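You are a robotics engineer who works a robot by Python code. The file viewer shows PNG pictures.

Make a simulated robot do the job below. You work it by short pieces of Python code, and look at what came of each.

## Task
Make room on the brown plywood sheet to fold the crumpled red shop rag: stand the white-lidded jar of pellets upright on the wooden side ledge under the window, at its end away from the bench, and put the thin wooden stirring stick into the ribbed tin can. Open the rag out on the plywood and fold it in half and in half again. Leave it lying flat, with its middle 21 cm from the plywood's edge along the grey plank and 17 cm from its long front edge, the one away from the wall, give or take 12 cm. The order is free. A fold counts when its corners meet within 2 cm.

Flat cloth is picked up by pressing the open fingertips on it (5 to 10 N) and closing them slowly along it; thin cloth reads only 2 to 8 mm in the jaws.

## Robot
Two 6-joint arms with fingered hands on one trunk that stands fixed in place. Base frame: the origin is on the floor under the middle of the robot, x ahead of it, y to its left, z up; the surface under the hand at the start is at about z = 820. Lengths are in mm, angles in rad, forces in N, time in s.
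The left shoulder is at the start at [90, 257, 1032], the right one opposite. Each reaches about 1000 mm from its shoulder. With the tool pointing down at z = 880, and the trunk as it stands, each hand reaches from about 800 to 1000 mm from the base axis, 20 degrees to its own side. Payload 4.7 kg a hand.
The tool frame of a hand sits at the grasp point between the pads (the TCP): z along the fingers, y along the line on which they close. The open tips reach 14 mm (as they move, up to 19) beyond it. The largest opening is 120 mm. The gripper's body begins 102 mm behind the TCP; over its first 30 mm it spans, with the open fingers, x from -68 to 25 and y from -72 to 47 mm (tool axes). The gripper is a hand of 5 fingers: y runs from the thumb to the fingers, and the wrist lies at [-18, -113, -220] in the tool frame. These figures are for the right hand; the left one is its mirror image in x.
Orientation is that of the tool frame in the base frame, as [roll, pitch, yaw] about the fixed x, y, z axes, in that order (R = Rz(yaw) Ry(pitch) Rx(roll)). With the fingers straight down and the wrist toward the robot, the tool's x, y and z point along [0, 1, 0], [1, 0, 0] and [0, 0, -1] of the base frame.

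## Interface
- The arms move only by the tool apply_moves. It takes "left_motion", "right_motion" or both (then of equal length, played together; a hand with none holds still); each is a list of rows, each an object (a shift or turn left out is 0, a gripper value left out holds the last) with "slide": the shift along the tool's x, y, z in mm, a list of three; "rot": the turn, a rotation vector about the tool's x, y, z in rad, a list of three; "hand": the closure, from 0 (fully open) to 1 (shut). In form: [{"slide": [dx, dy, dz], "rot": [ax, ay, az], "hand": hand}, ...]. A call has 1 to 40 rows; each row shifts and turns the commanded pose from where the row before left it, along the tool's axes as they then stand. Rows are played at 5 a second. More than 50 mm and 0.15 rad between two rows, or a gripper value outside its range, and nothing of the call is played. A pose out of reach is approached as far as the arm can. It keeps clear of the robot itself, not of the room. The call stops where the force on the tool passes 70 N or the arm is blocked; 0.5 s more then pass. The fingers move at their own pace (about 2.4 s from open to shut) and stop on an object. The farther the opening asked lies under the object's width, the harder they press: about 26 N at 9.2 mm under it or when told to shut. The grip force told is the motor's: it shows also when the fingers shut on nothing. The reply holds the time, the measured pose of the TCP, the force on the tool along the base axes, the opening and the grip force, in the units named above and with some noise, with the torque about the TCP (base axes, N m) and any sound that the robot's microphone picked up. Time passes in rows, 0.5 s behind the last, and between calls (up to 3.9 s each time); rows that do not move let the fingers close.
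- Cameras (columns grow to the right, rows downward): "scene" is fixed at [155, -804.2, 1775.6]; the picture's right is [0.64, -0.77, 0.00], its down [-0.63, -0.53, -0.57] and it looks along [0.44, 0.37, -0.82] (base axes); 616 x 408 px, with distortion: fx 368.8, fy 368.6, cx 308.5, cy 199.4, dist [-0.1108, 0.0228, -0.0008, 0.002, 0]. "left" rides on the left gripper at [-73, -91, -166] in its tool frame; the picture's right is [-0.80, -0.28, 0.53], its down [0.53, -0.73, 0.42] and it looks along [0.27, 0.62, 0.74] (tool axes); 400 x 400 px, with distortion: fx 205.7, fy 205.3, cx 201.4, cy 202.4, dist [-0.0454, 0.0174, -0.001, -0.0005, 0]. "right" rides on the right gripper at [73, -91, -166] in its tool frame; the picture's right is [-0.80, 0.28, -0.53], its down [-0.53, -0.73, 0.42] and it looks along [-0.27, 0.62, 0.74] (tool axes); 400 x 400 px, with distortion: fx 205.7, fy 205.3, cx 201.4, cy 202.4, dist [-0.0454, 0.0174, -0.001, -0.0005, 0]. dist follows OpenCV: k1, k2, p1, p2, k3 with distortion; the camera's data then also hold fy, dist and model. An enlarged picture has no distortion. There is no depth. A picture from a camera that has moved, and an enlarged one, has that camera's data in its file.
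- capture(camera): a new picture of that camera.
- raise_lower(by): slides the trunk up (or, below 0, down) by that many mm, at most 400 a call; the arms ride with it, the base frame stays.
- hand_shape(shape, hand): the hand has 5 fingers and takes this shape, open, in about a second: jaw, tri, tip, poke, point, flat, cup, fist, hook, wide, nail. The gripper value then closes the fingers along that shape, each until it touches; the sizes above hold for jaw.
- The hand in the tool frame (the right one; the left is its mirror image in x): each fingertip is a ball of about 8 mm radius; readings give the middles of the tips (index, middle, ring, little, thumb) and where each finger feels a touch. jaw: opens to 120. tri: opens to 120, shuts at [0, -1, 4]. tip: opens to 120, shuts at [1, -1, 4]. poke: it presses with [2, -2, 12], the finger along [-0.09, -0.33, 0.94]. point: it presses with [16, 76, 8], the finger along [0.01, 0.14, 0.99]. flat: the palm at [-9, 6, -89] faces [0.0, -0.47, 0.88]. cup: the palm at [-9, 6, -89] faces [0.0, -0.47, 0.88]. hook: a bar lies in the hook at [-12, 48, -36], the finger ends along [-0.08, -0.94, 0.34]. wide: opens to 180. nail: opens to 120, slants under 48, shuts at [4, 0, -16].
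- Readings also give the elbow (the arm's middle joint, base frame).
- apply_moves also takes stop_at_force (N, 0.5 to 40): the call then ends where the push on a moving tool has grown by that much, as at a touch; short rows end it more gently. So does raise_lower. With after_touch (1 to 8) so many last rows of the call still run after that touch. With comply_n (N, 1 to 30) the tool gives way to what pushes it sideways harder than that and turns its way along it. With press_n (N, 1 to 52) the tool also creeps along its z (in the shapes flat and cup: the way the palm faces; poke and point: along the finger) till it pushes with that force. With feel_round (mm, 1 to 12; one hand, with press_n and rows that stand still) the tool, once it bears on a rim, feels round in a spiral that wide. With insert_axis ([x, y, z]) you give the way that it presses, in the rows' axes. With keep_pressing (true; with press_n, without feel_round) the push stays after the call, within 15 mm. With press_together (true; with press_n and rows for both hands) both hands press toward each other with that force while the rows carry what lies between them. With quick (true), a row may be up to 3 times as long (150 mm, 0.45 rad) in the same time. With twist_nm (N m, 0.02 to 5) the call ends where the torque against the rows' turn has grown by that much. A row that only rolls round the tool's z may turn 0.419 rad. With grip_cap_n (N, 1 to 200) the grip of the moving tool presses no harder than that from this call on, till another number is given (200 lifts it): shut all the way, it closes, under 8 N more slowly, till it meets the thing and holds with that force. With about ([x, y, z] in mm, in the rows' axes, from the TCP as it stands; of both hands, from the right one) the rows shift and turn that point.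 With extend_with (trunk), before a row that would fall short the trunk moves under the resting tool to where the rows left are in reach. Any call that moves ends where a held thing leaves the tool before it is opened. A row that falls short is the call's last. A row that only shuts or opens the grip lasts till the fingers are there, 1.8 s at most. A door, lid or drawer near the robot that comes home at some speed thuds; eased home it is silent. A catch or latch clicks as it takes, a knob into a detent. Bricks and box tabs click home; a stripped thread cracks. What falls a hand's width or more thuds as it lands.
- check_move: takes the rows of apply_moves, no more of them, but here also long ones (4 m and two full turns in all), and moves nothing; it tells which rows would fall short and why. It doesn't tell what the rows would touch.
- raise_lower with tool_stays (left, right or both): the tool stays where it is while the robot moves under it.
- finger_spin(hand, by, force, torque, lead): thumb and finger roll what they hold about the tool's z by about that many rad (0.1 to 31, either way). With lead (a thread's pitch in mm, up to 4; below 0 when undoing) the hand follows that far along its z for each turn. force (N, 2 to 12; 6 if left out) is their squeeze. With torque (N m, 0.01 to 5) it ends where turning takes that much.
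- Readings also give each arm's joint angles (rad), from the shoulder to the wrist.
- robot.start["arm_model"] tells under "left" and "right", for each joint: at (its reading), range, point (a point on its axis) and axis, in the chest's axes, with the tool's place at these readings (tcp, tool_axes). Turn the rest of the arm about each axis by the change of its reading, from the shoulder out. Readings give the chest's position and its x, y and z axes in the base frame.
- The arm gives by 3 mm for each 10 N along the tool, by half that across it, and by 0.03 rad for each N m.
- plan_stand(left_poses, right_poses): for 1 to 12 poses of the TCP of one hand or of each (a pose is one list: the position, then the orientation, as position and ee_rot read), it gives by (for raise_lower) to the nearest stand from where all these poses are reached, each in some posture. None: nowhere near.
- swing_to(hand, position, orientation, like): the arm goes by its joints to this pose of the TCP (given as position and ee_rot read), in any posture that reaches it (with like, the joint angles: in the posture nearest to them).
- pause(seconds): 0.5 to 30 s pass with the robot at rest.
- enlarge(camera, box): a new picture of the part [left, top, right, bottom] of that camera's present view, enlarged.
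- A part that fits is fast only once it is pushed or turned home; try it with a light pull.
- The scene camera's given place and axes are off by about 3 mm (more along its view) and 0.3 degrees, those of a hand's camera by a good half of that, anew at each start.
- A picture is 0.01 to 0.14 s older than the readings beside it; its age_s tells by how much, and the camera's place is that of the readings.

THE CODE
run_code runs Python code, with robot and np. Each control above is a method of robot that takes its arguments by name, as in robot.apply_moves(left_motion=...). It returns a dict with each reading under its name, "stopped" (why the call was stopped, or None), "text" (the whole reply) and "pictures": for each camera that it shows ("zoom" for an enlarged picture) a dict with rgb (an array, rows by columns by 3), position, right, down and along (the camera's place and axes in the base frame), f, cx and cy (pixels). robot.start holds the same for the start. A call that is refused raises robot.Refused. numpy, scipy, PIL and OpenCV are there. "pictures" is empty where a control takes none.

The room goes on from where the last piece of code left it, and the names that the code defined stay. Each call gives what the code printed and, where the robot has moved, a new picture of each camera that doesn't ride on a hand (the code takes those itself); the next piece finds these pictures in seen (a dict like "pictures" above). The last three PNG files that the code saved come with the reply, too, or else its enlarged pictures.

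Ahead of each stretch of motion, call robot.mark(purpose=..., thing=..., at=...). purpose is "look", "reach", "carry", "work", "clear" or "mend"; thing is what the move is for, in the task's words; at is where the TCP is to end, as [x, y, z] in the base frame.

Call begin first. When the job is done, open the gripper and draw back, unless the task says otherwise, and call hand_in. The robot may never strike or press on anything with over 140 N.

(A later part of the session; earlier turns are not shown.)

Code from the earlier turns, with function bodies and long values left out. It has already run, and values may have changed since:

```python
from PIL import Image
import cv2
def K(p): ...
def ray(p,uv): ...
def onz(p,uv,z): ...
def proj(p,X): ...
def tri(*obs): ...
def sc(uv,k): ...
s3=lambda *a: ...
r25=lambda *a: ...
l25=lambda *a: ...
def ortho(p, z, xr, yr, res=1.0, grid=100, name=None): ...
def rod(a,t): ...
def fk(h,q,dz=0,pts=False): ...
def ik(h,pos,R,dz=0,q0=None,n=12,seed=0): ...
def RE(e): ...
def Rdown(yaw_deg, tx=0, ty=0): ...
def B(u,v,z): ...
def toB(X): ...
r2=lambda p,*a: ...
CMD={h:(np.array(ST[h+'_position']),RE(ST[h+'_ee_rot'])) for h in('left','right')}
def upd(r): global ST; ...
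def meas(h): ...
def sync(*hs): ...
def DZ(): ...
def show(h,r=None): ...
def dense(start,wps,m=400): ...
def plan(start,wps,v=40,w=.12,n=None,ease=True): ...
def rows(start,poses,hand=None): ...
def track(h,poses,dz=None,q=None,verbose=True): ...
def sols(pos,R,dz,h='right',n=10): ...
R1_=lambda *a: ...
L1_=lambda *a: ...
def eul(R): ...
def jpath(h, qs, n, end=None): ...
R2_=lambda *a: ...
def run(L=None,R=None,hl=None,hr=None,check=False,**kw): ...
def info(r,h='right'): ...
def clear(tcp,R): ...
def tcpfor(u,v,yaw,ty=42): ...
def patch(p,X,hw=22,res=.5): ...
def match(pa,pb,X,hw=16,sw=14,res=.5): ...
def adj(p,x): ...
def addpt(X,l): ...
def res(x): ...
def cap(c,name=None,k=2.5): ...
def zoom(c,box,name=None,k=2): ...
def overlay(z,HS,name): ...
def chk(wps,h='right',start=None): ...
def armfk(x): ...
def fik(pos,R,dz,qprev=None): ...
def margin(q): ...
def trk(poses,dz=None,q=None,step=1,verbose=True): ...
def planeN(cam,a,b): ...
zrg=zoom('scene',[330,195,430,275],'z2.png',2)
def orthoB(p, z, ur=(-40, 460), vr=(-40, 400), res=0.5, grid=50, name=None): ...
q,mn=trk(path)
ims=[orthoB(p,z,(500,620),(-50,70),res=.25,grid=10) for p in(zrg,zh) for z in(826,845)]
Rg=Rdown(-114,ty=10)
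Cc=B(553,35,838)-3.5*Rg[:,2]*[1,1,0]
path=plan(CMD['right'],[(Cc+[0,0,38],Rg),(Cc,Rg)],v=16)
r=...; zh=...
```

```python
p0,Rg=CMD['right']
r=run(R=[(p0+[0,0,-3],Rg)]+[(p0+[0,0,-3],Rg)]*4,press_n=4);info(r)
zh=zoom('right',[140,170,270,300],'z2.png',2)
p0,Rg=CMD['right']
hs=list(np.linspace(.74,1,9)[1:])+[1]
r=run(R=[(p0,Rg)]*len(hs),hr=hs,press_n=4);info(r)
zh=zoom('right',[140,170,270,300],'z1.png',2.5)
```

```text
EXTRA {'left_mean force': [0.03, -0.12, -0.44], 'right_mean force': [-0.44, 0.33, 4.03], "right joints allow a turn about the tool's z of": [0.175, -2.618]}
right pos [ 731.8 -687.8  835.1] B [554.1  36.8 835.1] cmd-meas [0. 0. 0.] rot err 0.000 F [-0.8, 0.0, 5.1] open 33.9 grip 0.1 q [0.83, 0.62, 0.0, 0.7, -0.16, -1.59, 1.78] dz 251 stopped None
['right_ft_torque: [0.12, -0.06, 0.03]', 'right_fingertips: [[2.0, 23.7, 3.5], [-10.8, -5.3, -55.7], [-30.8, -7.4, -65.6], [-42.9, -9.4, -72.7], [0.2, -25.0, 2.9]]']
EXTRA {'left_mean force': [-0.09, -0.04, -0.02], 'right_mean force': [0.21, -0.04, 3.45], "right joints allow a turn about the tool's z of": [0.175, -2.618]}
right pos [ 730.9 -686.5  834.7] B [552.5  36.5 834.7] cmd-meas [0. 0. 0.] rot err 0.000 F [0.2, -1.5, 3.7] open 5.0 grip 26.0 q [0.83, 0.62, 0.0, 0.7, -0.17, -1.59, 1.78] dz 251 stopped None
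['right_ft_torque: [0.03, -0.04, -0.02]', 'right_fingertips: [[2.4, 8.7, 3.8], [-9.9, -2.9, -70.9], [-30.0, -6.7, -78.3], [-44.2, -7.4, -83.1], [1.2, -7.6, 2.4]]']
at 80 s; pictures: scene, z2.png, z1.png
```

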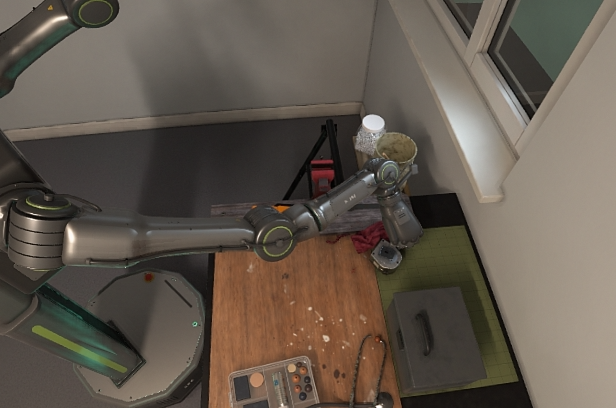

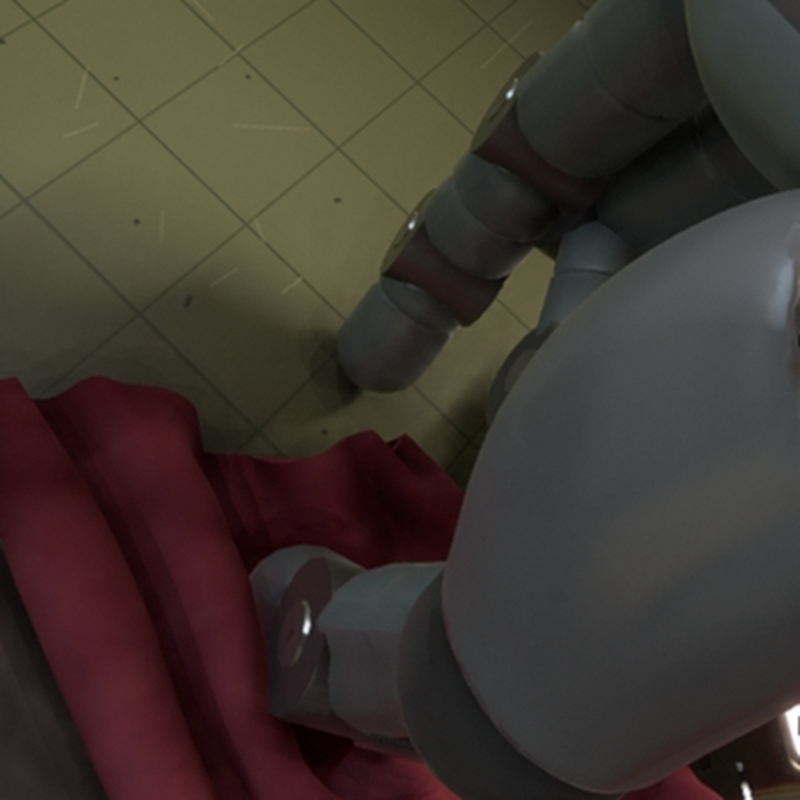

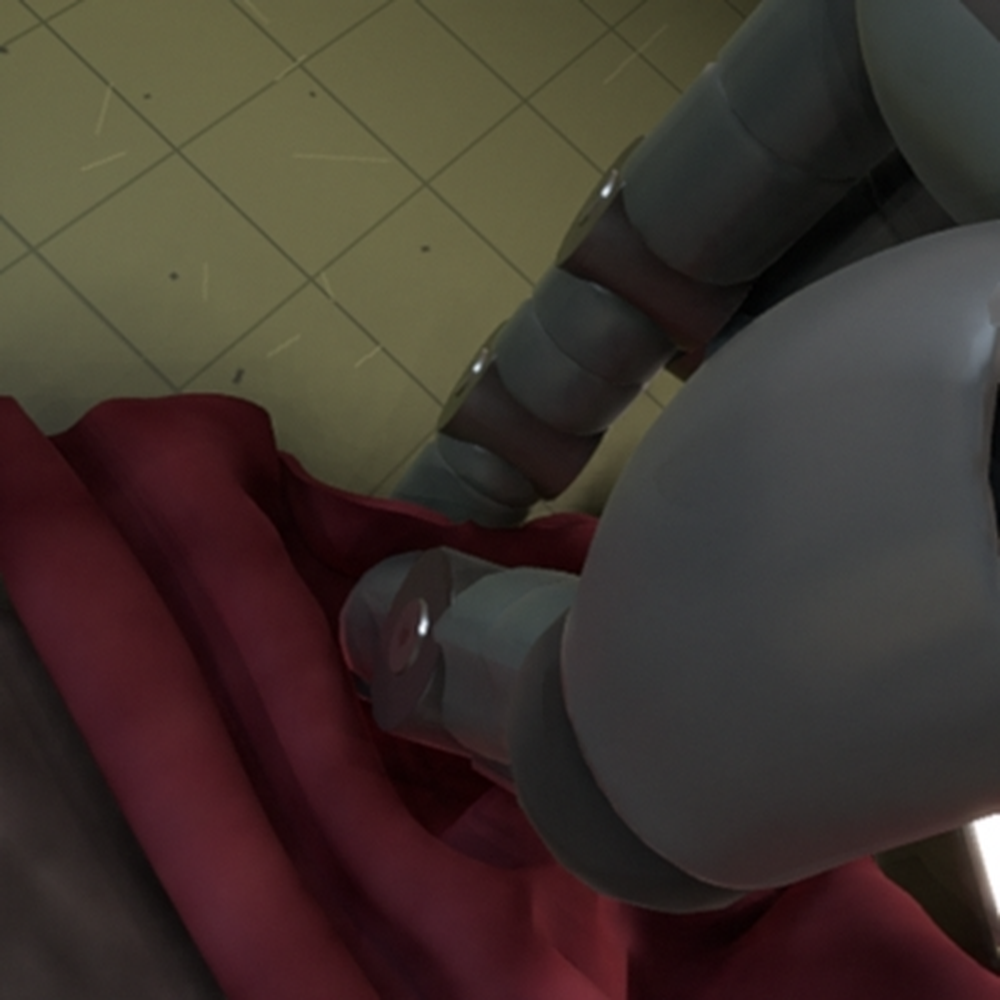

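```python
robot.mark(purpose='carry',thing='red shop rag',at=B(470,25,1180).tolist())
p0,Rg=CMD['right']
path=plan(CMD['right'],[(B(545,28,890),Rdown(-104,ty=12)),(B(480,22,1000),Rdown(-70,ty=10))],v=28)
trk(path,step=2)
if run(R=path,check=True):
    r=run(R=path);info(r)
    zs=zoom('scene',[310,140,450,290],'z2.png',2)
    r=upd(robot.raise_lower(by=190));sync();show('right')
    R12=cap('right','r.png');zs=zoom('scene',[310,110,470,290],'z1.png',2)
```

```text
[ 731.1 -685.1  843. ] e0 mg0.43 jump0.02 [0.84, 0.62, 0.7, -0.16, -1.58, 1.76] el [ 409. -467. 1063.]
[ 731.6 -676.8  884. ] e0 mg0.34 jump0.14 [0.76, 0.66, 0.97, -0.1, -1.67, 1.65] el [ 384. -488. 1047.]
[ 727.5 -662.6  929.5] e0 mg0.28 jump0.10 [0.71, 0.71, 1.19, -0.01, -1.73, 1.48] el [ 364. -511. 1045.]
[ 713.4 -645.6  969.9] e0 mg0.23 jump0.09 [0.66, 0.78, 1.38, 0.12, -1.77, 1.33] el [ 341. -537. 1049.]
[ 694.3 -628.6  996.1] e0 mg0.21 jump0.06 [0.61, 0.85, 1.53, 0.26, -1.8, 1.23] el [ 318. -561. 1055.]
[ 689.9 -625.  1000. ] e0 mg0.21 jump0.03 [0.6, 0.86, 1.56, 0.29, -1.8, 1.22] el [ 313. -566. 1056.]
every row is in reach
EXTRA {"right joints allow a turn about the tool's z of": [0.349, -2.618]}
right pos [ 688.7 -624.   996.4] B [478.5  22.1 996.4] cmd-meas [ 1.2 -1.   3.6] rot err 0.006 F [-0.2, 0.0, -0.4] open 5.0 grip 25.7 q [0.58, 0.87, 0.0, 1.6, 0.3, -1.81, 1.23] dz 250 stopped None
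['right_ft_torque: [0.0, -0.05, -0.03]', 'right_fingertips: [[2.4, 8.7, 3.8], [-9.9, -2.9, -70.9], [-29.8, -4.8, -77.7], [-44.2, -7.4, -83.1], [1.3, -7.8, 2.4]]']
right pos [ 690.4 -623.  1185.3] B [ 479.    20.2 1185.3] cmd-meas [0. 0. 0.] rot err 0.000 F [0.3, 0.1, 0.2] open 5.0 grip 25.4 q [0.58, 0.87, 0.0, 1.6, 0.3, -1.81, 1.24] dz 441 stopped None
at 88 s; pictures: scene, z2.png, r.png, z1.png
```

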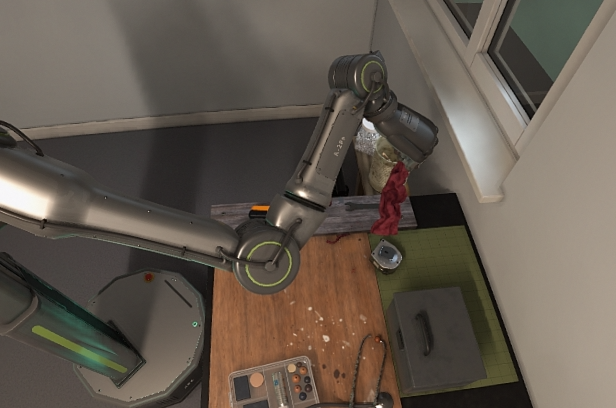

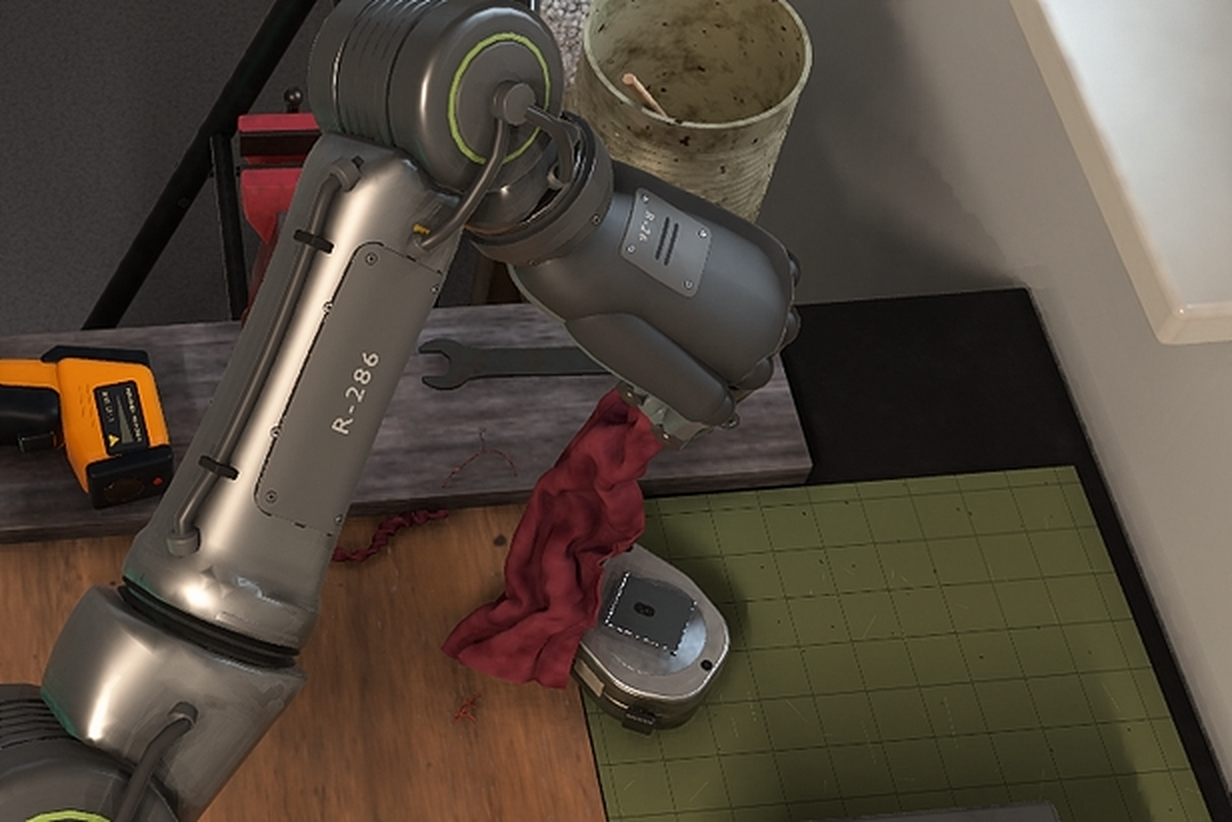

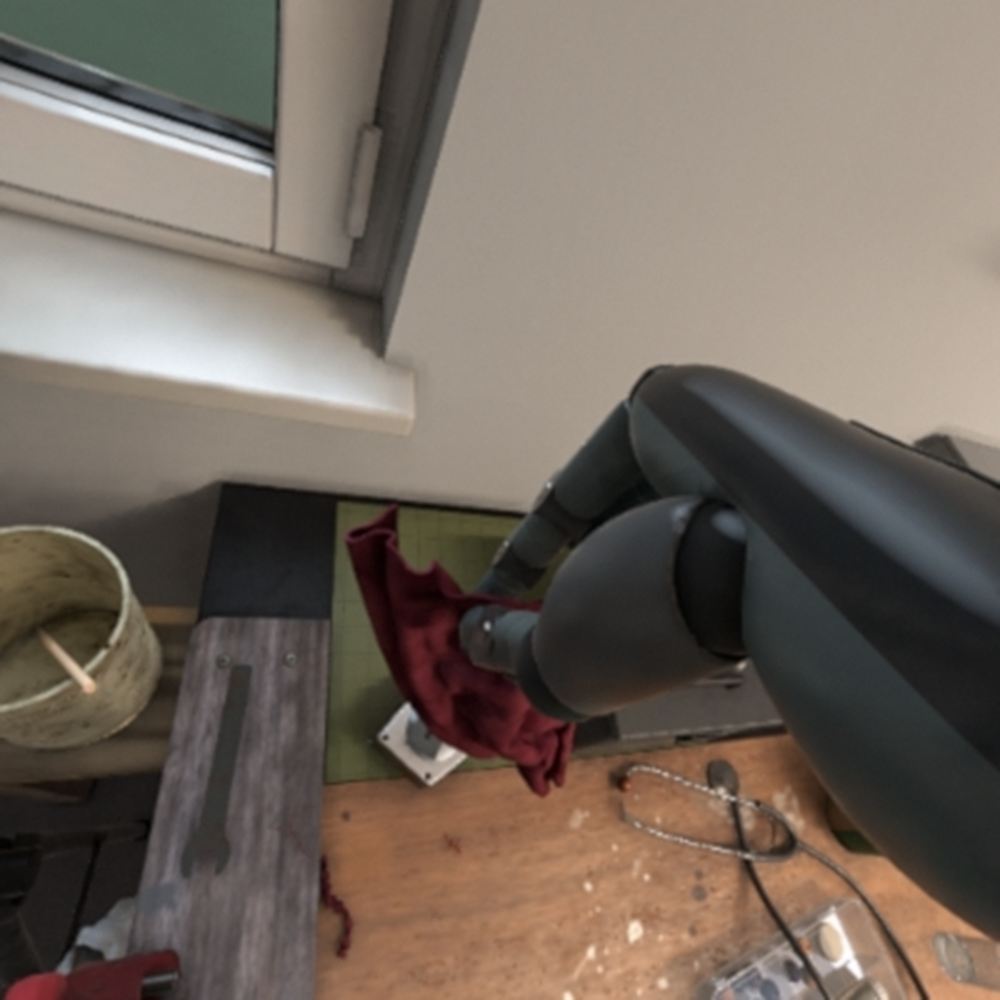

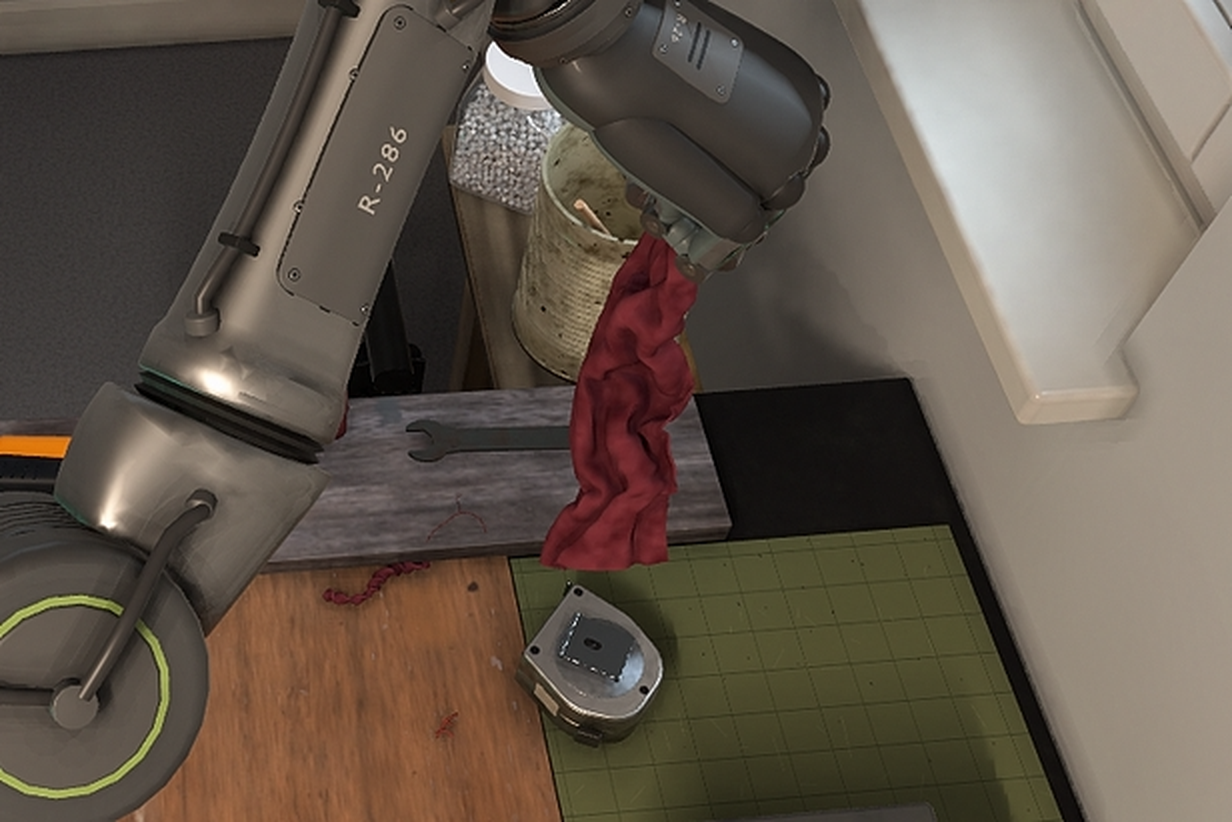

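```python
def zoomg(c,box,name,k=2,g=.65):
    p=zoom(c,box);im=(255*(p['rgb']/255.)**g).astype(np.uint8)
    Image.fromarray(im).resize((int(im.shape[1]*k),int(im.shape[0]*k)),Image.LANCZOS).save(name);return p
zs=zoomg('scene',[360,150,430,242],'z1.png',2.4)
zh=zoomg('right',[125,195,255,325],'z2.png',2.5)
L6=cap('left','l.png');print(proj(L6,B(480,20,1050))*2.5)
```

```text
[[1231.1  537.9]]
at 93 s; pictures: z1.png, z2.png, l.png
```

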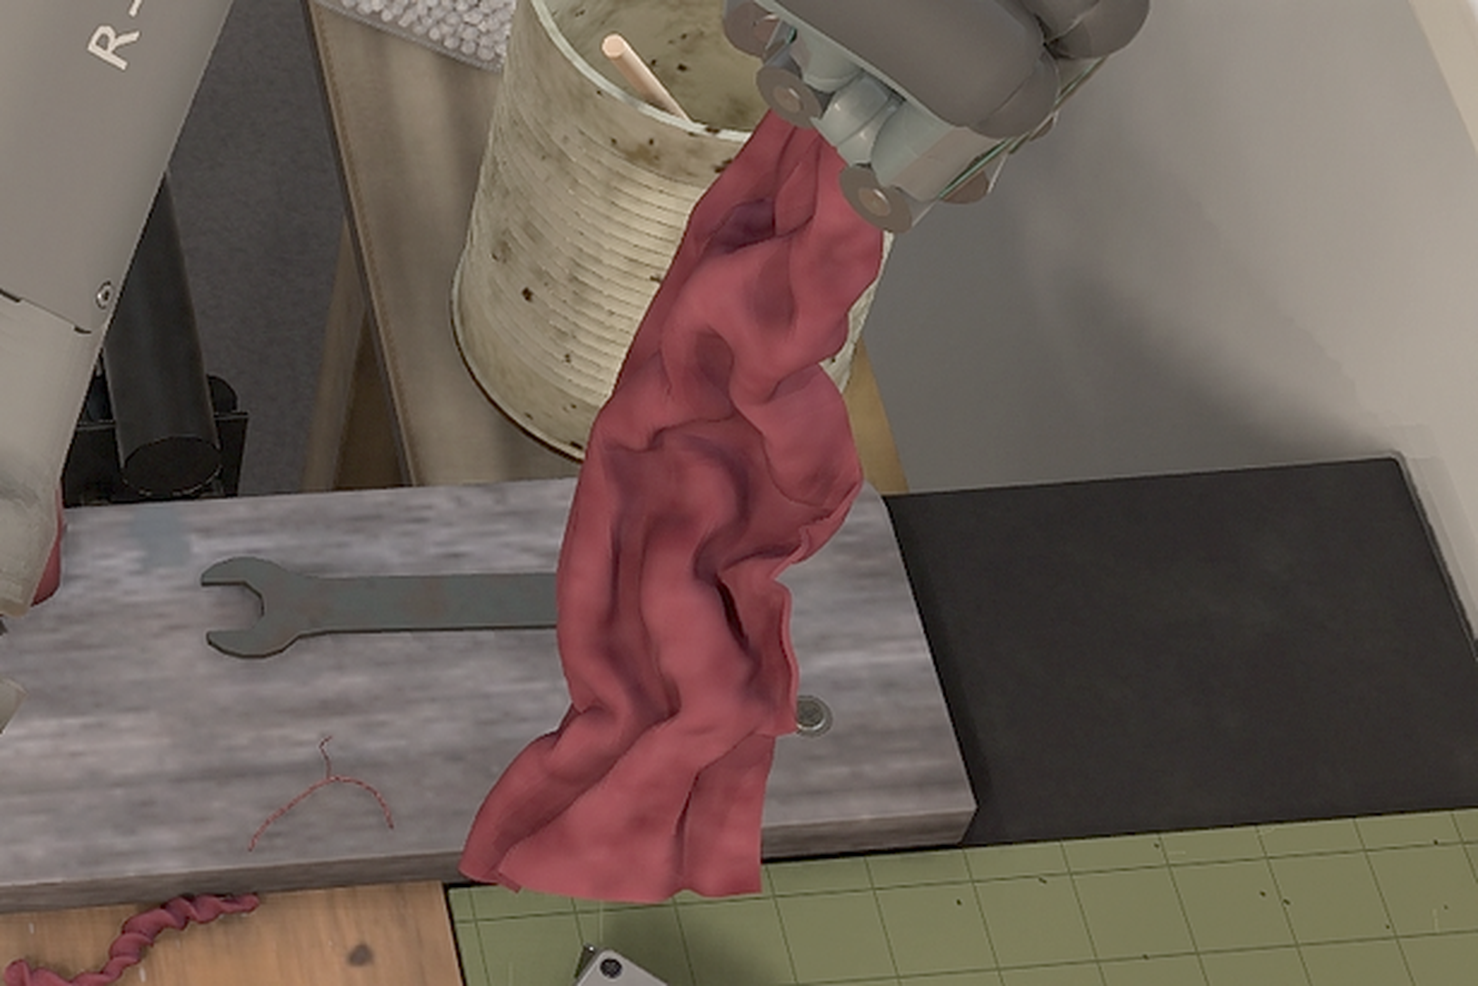

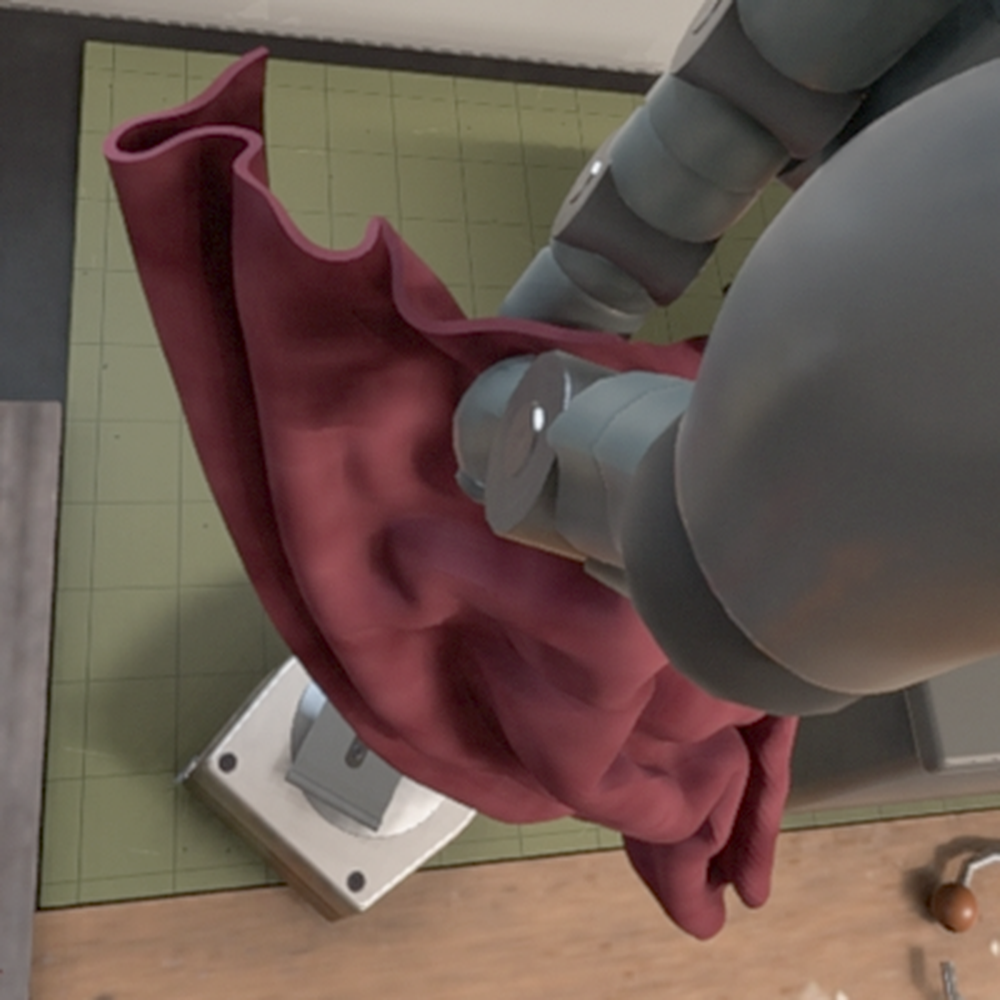

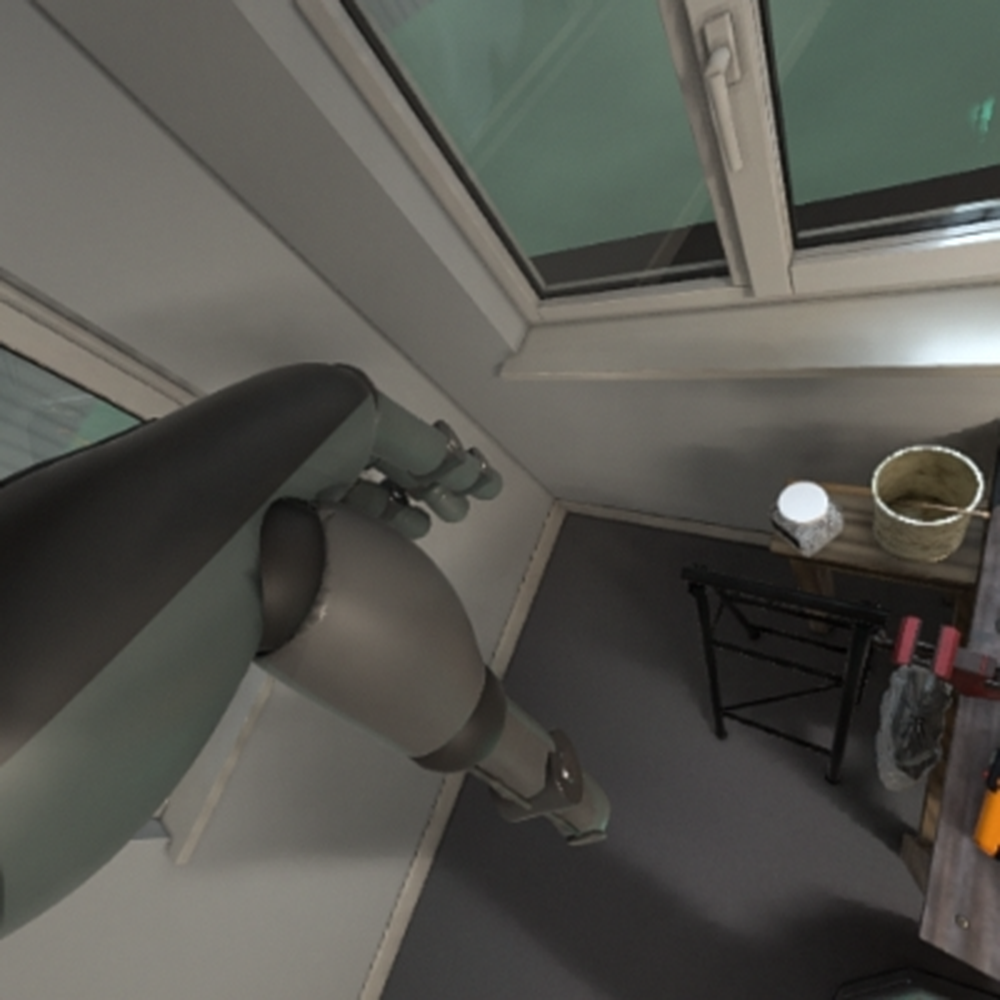

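```python
p,R=meas('right')
def epi(pa,ua,pb,zs_):
    return [(z,np.round(proj(pb,onz(pa,ua,z))[0]*2.5).tolist(),np.round(R.T@(onz(pa,ua,z)-p)).tolist()) for z in zs_]
for n,a in(('botL',(463,875)),('botR',(760,892)),('botM',(665,900)),('edge',(795,728))):
    print(n,epi(zs,sc(a,2.4),zh,(930,950,970,990,1010)))
print('D',[(z,np.round(R.T@(onz(zh,sc((263,48),2.5),z)-p)).tolist()) for z in(1150,1170,1190)])
```

```text
botL [(930, [318.0, 949.0], [-94.0, -34.0, 242.0]), (950, [385.0, 960.0], [-103.0, -33.0, 221.0]), (970, [458.0, 973.0], [-111.0, -33.0, 199.0]), (990, [536.0, 986.0], [-120.0, -32.0, 177.0]), (1010, [621.0, 1000.0], [-128.0, -32.0, 155.0])]
botR [(930, [351.0, 639.0], [-75.0, 37.0, 246.0]), (950, [412.0, 646.0], [-83.0, 36.0, 224.0]), (970, [477.0, 654.0], [-92.0, 35.0, 202.0]), (990, [548.0, 662.0], [-101.0, 33.0, 180.0]), (1010, [624.0, 670.0], [-110.0, 32.0, 158.0])]
botM [(930, [355.0, 734.0], [-85.0, 15.0, 244.0]), (950, [418.0, 742.0], [-93.0, 15.0, 222.0]), (970, [486.0, 751.0], [-102.0, 14.0, 201.0]), (990, [558.0, 760.0], [-110.0, 13.0, 179.0]), (1010, [637.0, 770.0], [-119.0, 12.0, 157.0])]
edge [(930, [178.0, 571.0], [-25.0, 35.0, 255.0]), (950, [239.0, 577.0], [-35.0, 34.0, 233.0]), (970, [303.0, 584.0], [-45.0, 33.0, 211.0]), (990, [373.0, 591.0], [-55.0, 32.0, 189.0]), (1010, [448.0, 599.0], [-65.0, 31.0, 167.0])]
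D [(1150, [48.0, 52.0, 45.0]), (1170, [50.0, 38.0, 25.0]), (1190, [52.0, 25.0, 5.0])]
at 93 s; pictures: none, as the robot has not moved
```

```python
print(proj(zs,B(479.6,43.6,858.7))*2.4,proj(zh,B(479.6,43.6,858.7))*2.5,proj(zs,p)*2.4,proj(zh,p)*2.5)
zs2=zoomg('scene',[340,130,450,260],'z1.png',2);zh2=zoomg('right',[110,170,290,350],'z2.png',2.5)
def redmask(pic):
    a=pic['rgb'].astype(float)+1
    return (a[...,0]>1.6*a[...,1])&(a[...,2]>.85*a[...,1])&(a[...,0]>18)
g=np.stack(np.meshgrid(np.arange(-200,120,4),np.arange(-100,100,4),np.arange(-40,300,4),indexing='ij'),-1).reshape(-1,3).astype(float)
W=p+g@R.T;ok=np.ones(len(g),bool)
for pic in(zs2,zh2):
    uv=np.round(proj(pic,W)).astype(int);m=redmask(pic);ins=(uv[:,0]>=0)&(uv[:,1]>=0)&(uv[:,0]<m.shape[1])&(uv[:,1]<m.shape[0])
    k=np.zeros(len(g),bool);k[ins]=m[uv[ins,1],uv[ins,0]];ok&=k
for z in range(0,300,20):
    s=g[ok&(g[:,2]==z)]
    if len(s):print(z,s[:,0].min(),s[:,0].max(),s[:,1].min(),s[:,1].max())
```

```text
[[613.8 967. ]] [[227.1 768.3]] [[852.9  81. ]] [[548.  391.1]]
20 -60.0 0.0 -20.0 -12.0
40 -76.0 12.0 -24.0 4.0
60 -88.0 24.0 -24.0 16.0
80 -104.0 20.0 -24.0 20.0
100 -120.0 24.0 -24.0 28.0
120 -132.0 8.0 -16.0 32.0
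140 -132.0 8.0 -16.0 36.0
160 -124.0 4.0 -8.0 40.0
180 -116.0 -20.0 -4.0 44.0
200 -108.0 -24.0 4.0 44.0
220 -100.0 -28.0 8.0 44.0
240 -88.0 -40.0 16.0 48.0
260 -80.0 -48.0 24.0 48.0
280 -60.0 -56.0 44.0 48.0
at 93 s; pictures: z1.png, z2.png
```

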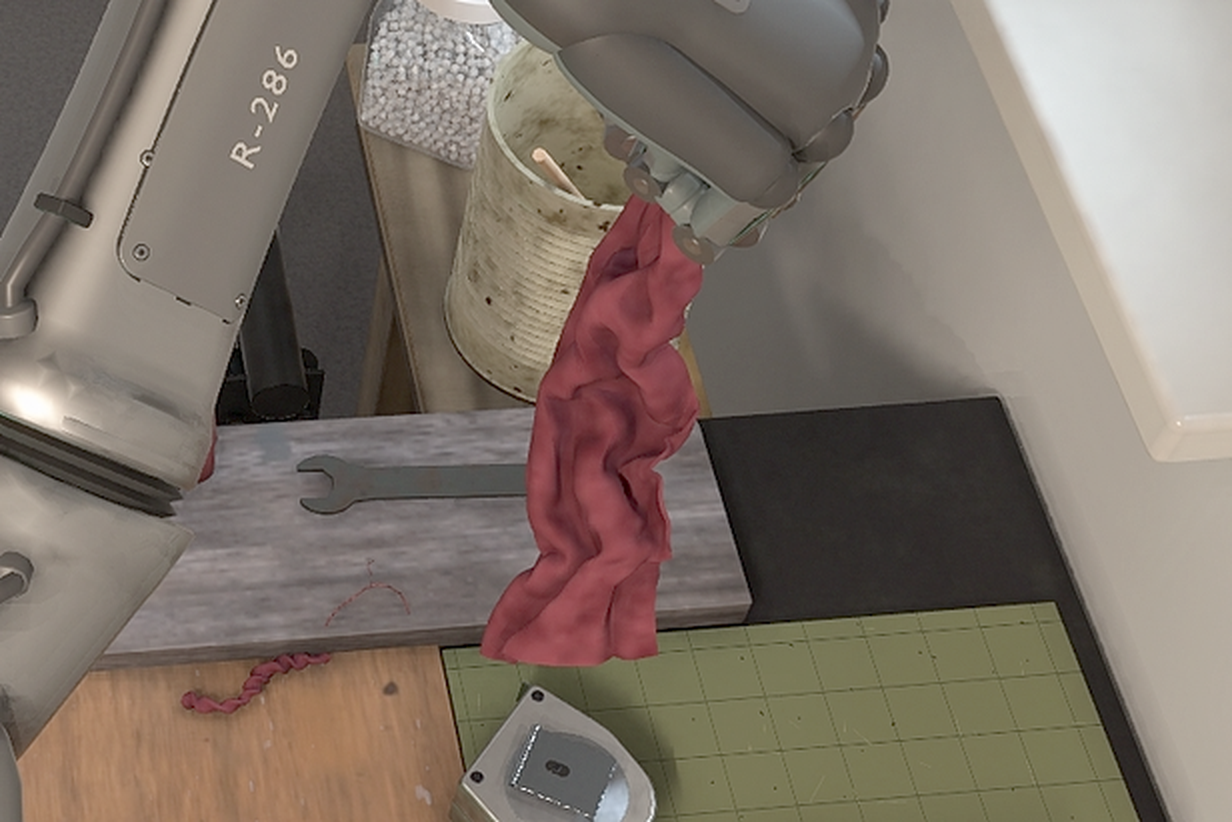

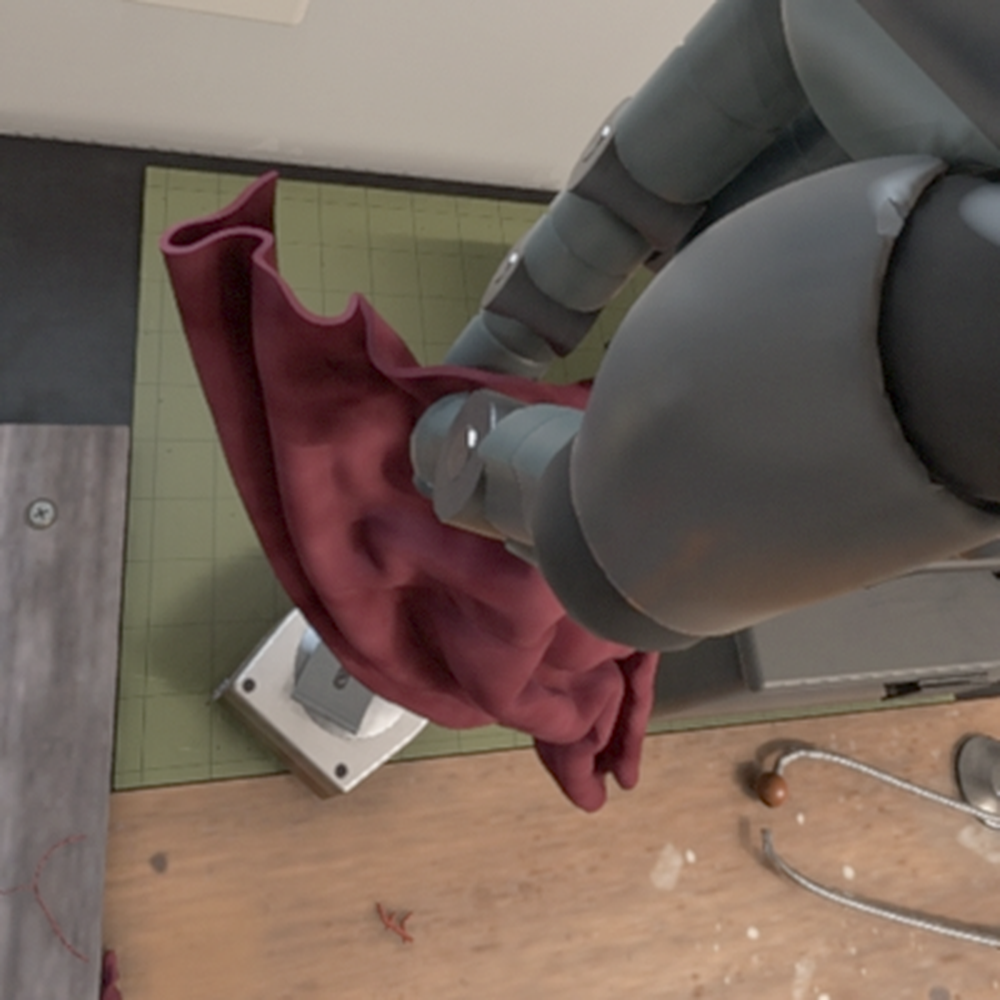

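```python
def draw(pic,k,items,name,g=.65):
    im=cv2.resize((255*(pic['rgb']/255.)**g).astype(np.uint8),None,fx=k,fy=k,interpolation=cv2.INTER_CUBIC)
    for X,col,lab in items:
        uv=(proj(pic,X)+.5)*k-.5
        for i,a in enumerate(uv):
            if np.abs(a).max()<5000:
                cv2.circle(im,(int(a[0]),int(a[1])),3,col,-1)
                if lab: cv2.putText(im,str(lab[i]),(int(a[0])+4,int(a[1])-4),0,.4,col,1)
    Image.fromarray(im).save(name)
zz=list(range(900,1120,20))
draw(zh2,2.5,[(np.array([onz(zs2,sc(a,2),z) for z in zz]),c,zz) for a,c in(((482,654),(0,255,0)),((657,655),(0,255,255)),((697,415),(255,255,0)))],'z2.png')
draw(zs2,2,[(np.array([onz(zh2,sc(a,2.5),z) for z in zz]),c,zz) for a,c in(((592,810),(0,255,0)),((630,788),(0,255,255)),((460,727),(255,255,0)))],'z1.png')
```

```text
at 93 s; pictures: z2.png, z1.png
```

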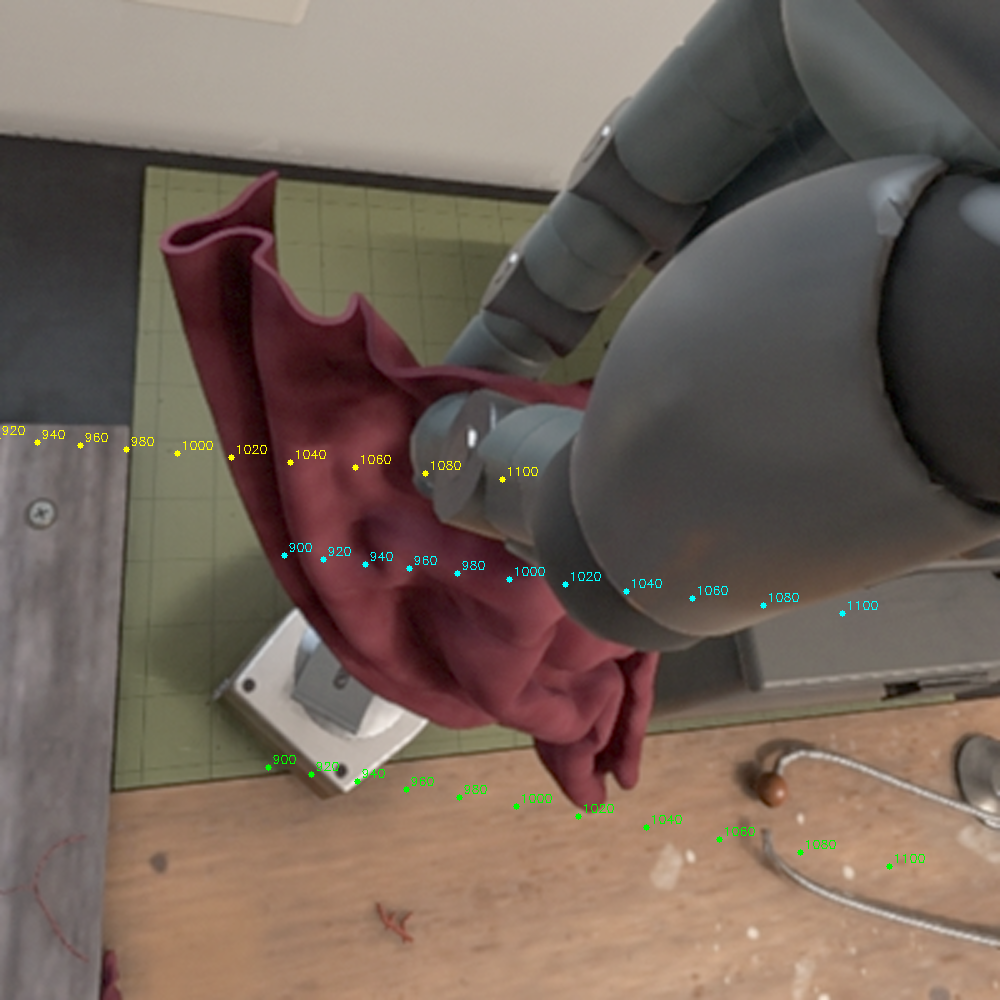

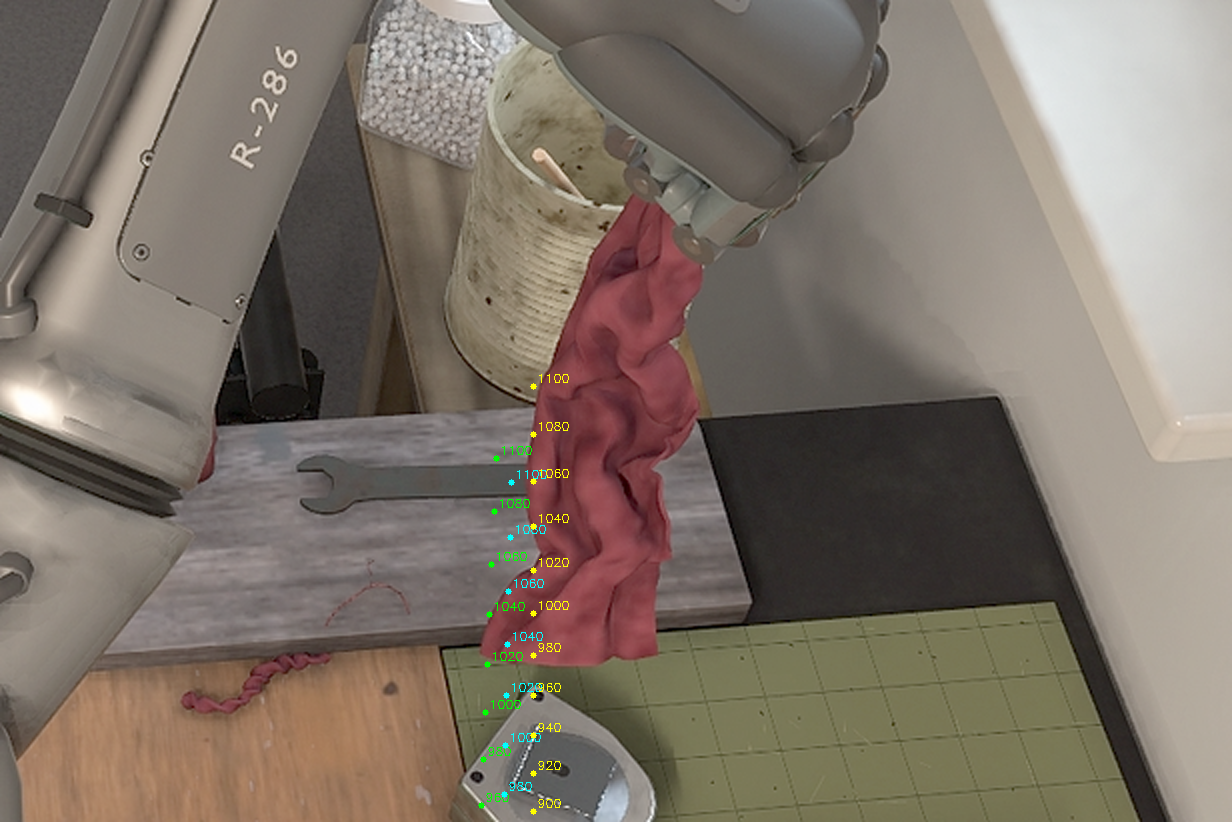

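```python
Pend=B(125,185,852)
for yw,txx in((-5,35),(-15,35),(-5,25)):
    path=plan(CMD['right'],[(B(330,110,1110),Rdown(-38,tx=5,ty=5)),(B(205,165,1015),Rdown(yw,tx=15)),(B(158,180,930),Rdown(yw,tx=txx*.8)),(Pend,Rdown(yw,tx=txx))],v=32)
    q,mn=trk(path,step=3);print(mn,len(path));run(R=path,check=True)
```

```text
[ 680.2 -620.9 1181.8] e0 mg0.22 jump0.02 [0.56, 0.87, 1.6, 0.32, -1.78, 1.22] el [ 300. -572. 1241.]
[ 601.5 -603.3 1150.6] e0 mg0.32 jump0.09 [0.32, 1.02, 1.84, 0.57, -1.68, 1.18] el [ 210. -622. 1246.]
[ 520.  -580.6 1109.1] e0 mg0.50 jump0.09 [0.05, 1.17, 2.01, 0.77, -1.45, 1.09] el [ 119. -659. 1277.]
[ 443.6 -553.  1061.2] e0 mg0.41 jump0.10 [-0.14, 1.21, 2.1, 0.87, -1.29, 0.83] el [  61. -667. 1291.]
[ 381.7 -525.7  996.5] e0 mg0.41 jump0.08 [-0.22, 1.07, 2.1, 0.89, -1.34, 0.5] el [  30. -642. 1239.]
[ 343.6 -504.6  913. ] e0 mg0.46 jump0.08 [-0.19, 0.81, 1.97, 0.76, -1.55, 0.32] el [  29. -577. 1150.]
[ 323.6 -489.2  852. ] e0 mg0.42 jump0.02 [-0.18, 0.66, 1.85, 0.65, -1.59, 0.2] el [  28. -528. 1106.]
0.22234529948178072 19
every row is in reach
[ 680.1 -621.  1181.9] e0 mg0.22 jump0.02 [0.56, 0.87, 1.6, 0.32, -1.78, 1.21] el [ 300. -572. 1241.]
[ 601.4 -603.5 1151. ] e0 mg0.33 jump0.09 [0.32, 1.02, 1.84, 0.58, -1.68, 1.18] el [ 209. -623. 1247.]
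[ 520.  -580.7 1109.1] e0 mg0.50 jump0.09 [0.05, 1.17, 2.01, 0.77, -1.45, 1.09] el [ 119. -659. 1277.]
[ 443.8 -553.  1061.2] e0 mg0.40 jump0.06 [-0.13, 1.19, 2.12, 0.83, -1.34, 0.94] el [  64. -665. 1284.]
[ 381.7 -525.7  996.5] e0 mg0.39 jump0.07 [-0.22, 1.06, 2.12, 0.82, -1.39, 0.69] el [  29. -639. 1234.]
[ 343.6 -504.6  913. ] e0 mg0.46 jump0.08 [-0.2, 0.82, 1.98, 0.75, -1.55, 0.5] el [  26. -578. 1152.]
[ 323.6 -489.2  852. ] e0 mg0.43 jump0.03 [-0.19, 0.67, 1.85, 0.65, -1.58, 0.38] el [  24. -533. 1110.]
0.2227308721703536 19
every row is in reach
[ 680.2 -620.9 1181.8] e0 mg0.22 jump0.02 [0.56, 0.87, 1.6, 0.32, -1.78, 1.22] el [ 300. -572. 1241.]
[ 601.5 -603.3 1150.6] e0 mg0.32 jump0.09 [0.32, 1.02, 1.84, 0.57, -1.68, 1.18] el [ 210. -622. 1246.]
[ 520.  -580.6 1109.1] e0 mg0.50 jump0.09 [0.05, 1.17, 2.01, 0.77, -1.45, 1.09] el [ 119. -659. 1277.]
[ 443.6 -553.  1061.2] e0 mg0.41 jump0.10 [-0.14, 1.21, 2.1, 0.87, -1.29, 0.83] el [  61. -667. 1291.]
[ 381.7 -525.7  996.5] e0 mg0.39 jump0.07 [-0.25, 1.08, 2.12, 0.87, -1.29, 0.52] el [  22. -643. 1244.]
[ 343.6 -504.6  913. ] e0 mg0.47 jump0.08 [-0.28, 0.84, 2.04, 0.72, -1.37, 0.36] el [  -6. -583. 1164.]
[ 323.6 -489.2  852. ] e0 mg0.58 jump0.02 [-0.28, 0.68, 1.94, 0.62, -1.39, 0.24] el [ -14. -534. 1118.]
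0.22234529948178072 19
every row is in reach
at 93 s; pictures: scene
```

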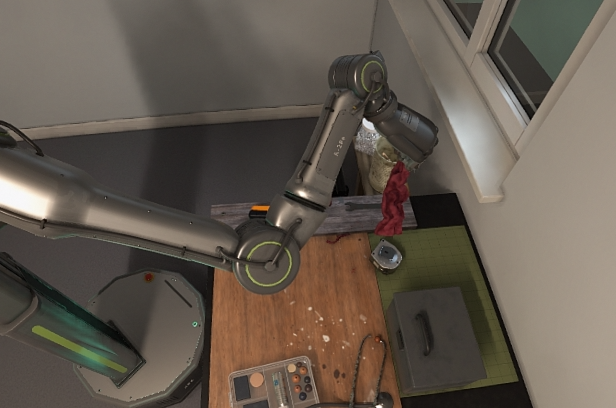

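```python
robot.mark(purpose='carry',thing='red shop rag',at=Pend.tolist())
path=plan(CMD['right'],[(B(330,110,1110),Rdown(-38,tx=5,ty=5)),(B(205,160,1015),Rdown(-5,tx=15)),(B(158,175,930),Rdown(-5,tx=28)),(B(122,180,852),Rdown(-5,tx=35))],v=30)
r=run(R=path);info(r)
def look(box=[205,215,385,385],hb=None):
    global zs,RH
    zs=zoomg('scene',box,'z1.png',2,.75);RH=cap('right','r.png')
look()
```

```text
EXTRA {"right joints allow a turn about the tool's z of": [0.873, -1.571]}
right pos [ 323.4 -482.6  855.6] B [120.2 180.5 855.6] cmd-meas [ 1.6 -0.9 -3.6] rot err 0.004 F [-0.6, -0.1, 0.9] open 5.1 grip 26.2 q [-0.18, 0.65, 0.0, 1.89, 0.64, -1.61, 0.23] dz 441 stopped None
['right_ft_torque: [0.01, -0.04, 0.0]', 'right_fingertips: [[2.4, 8.7, 3.8], [-9.9, -2.9, -70.9], [-29.8, -4.8, -77.7], [-44.2, -7.4, -83.1], [1.3, -7.8, 2.4]]']
at 99 s; pictures: scene, z1.png, r.png
```

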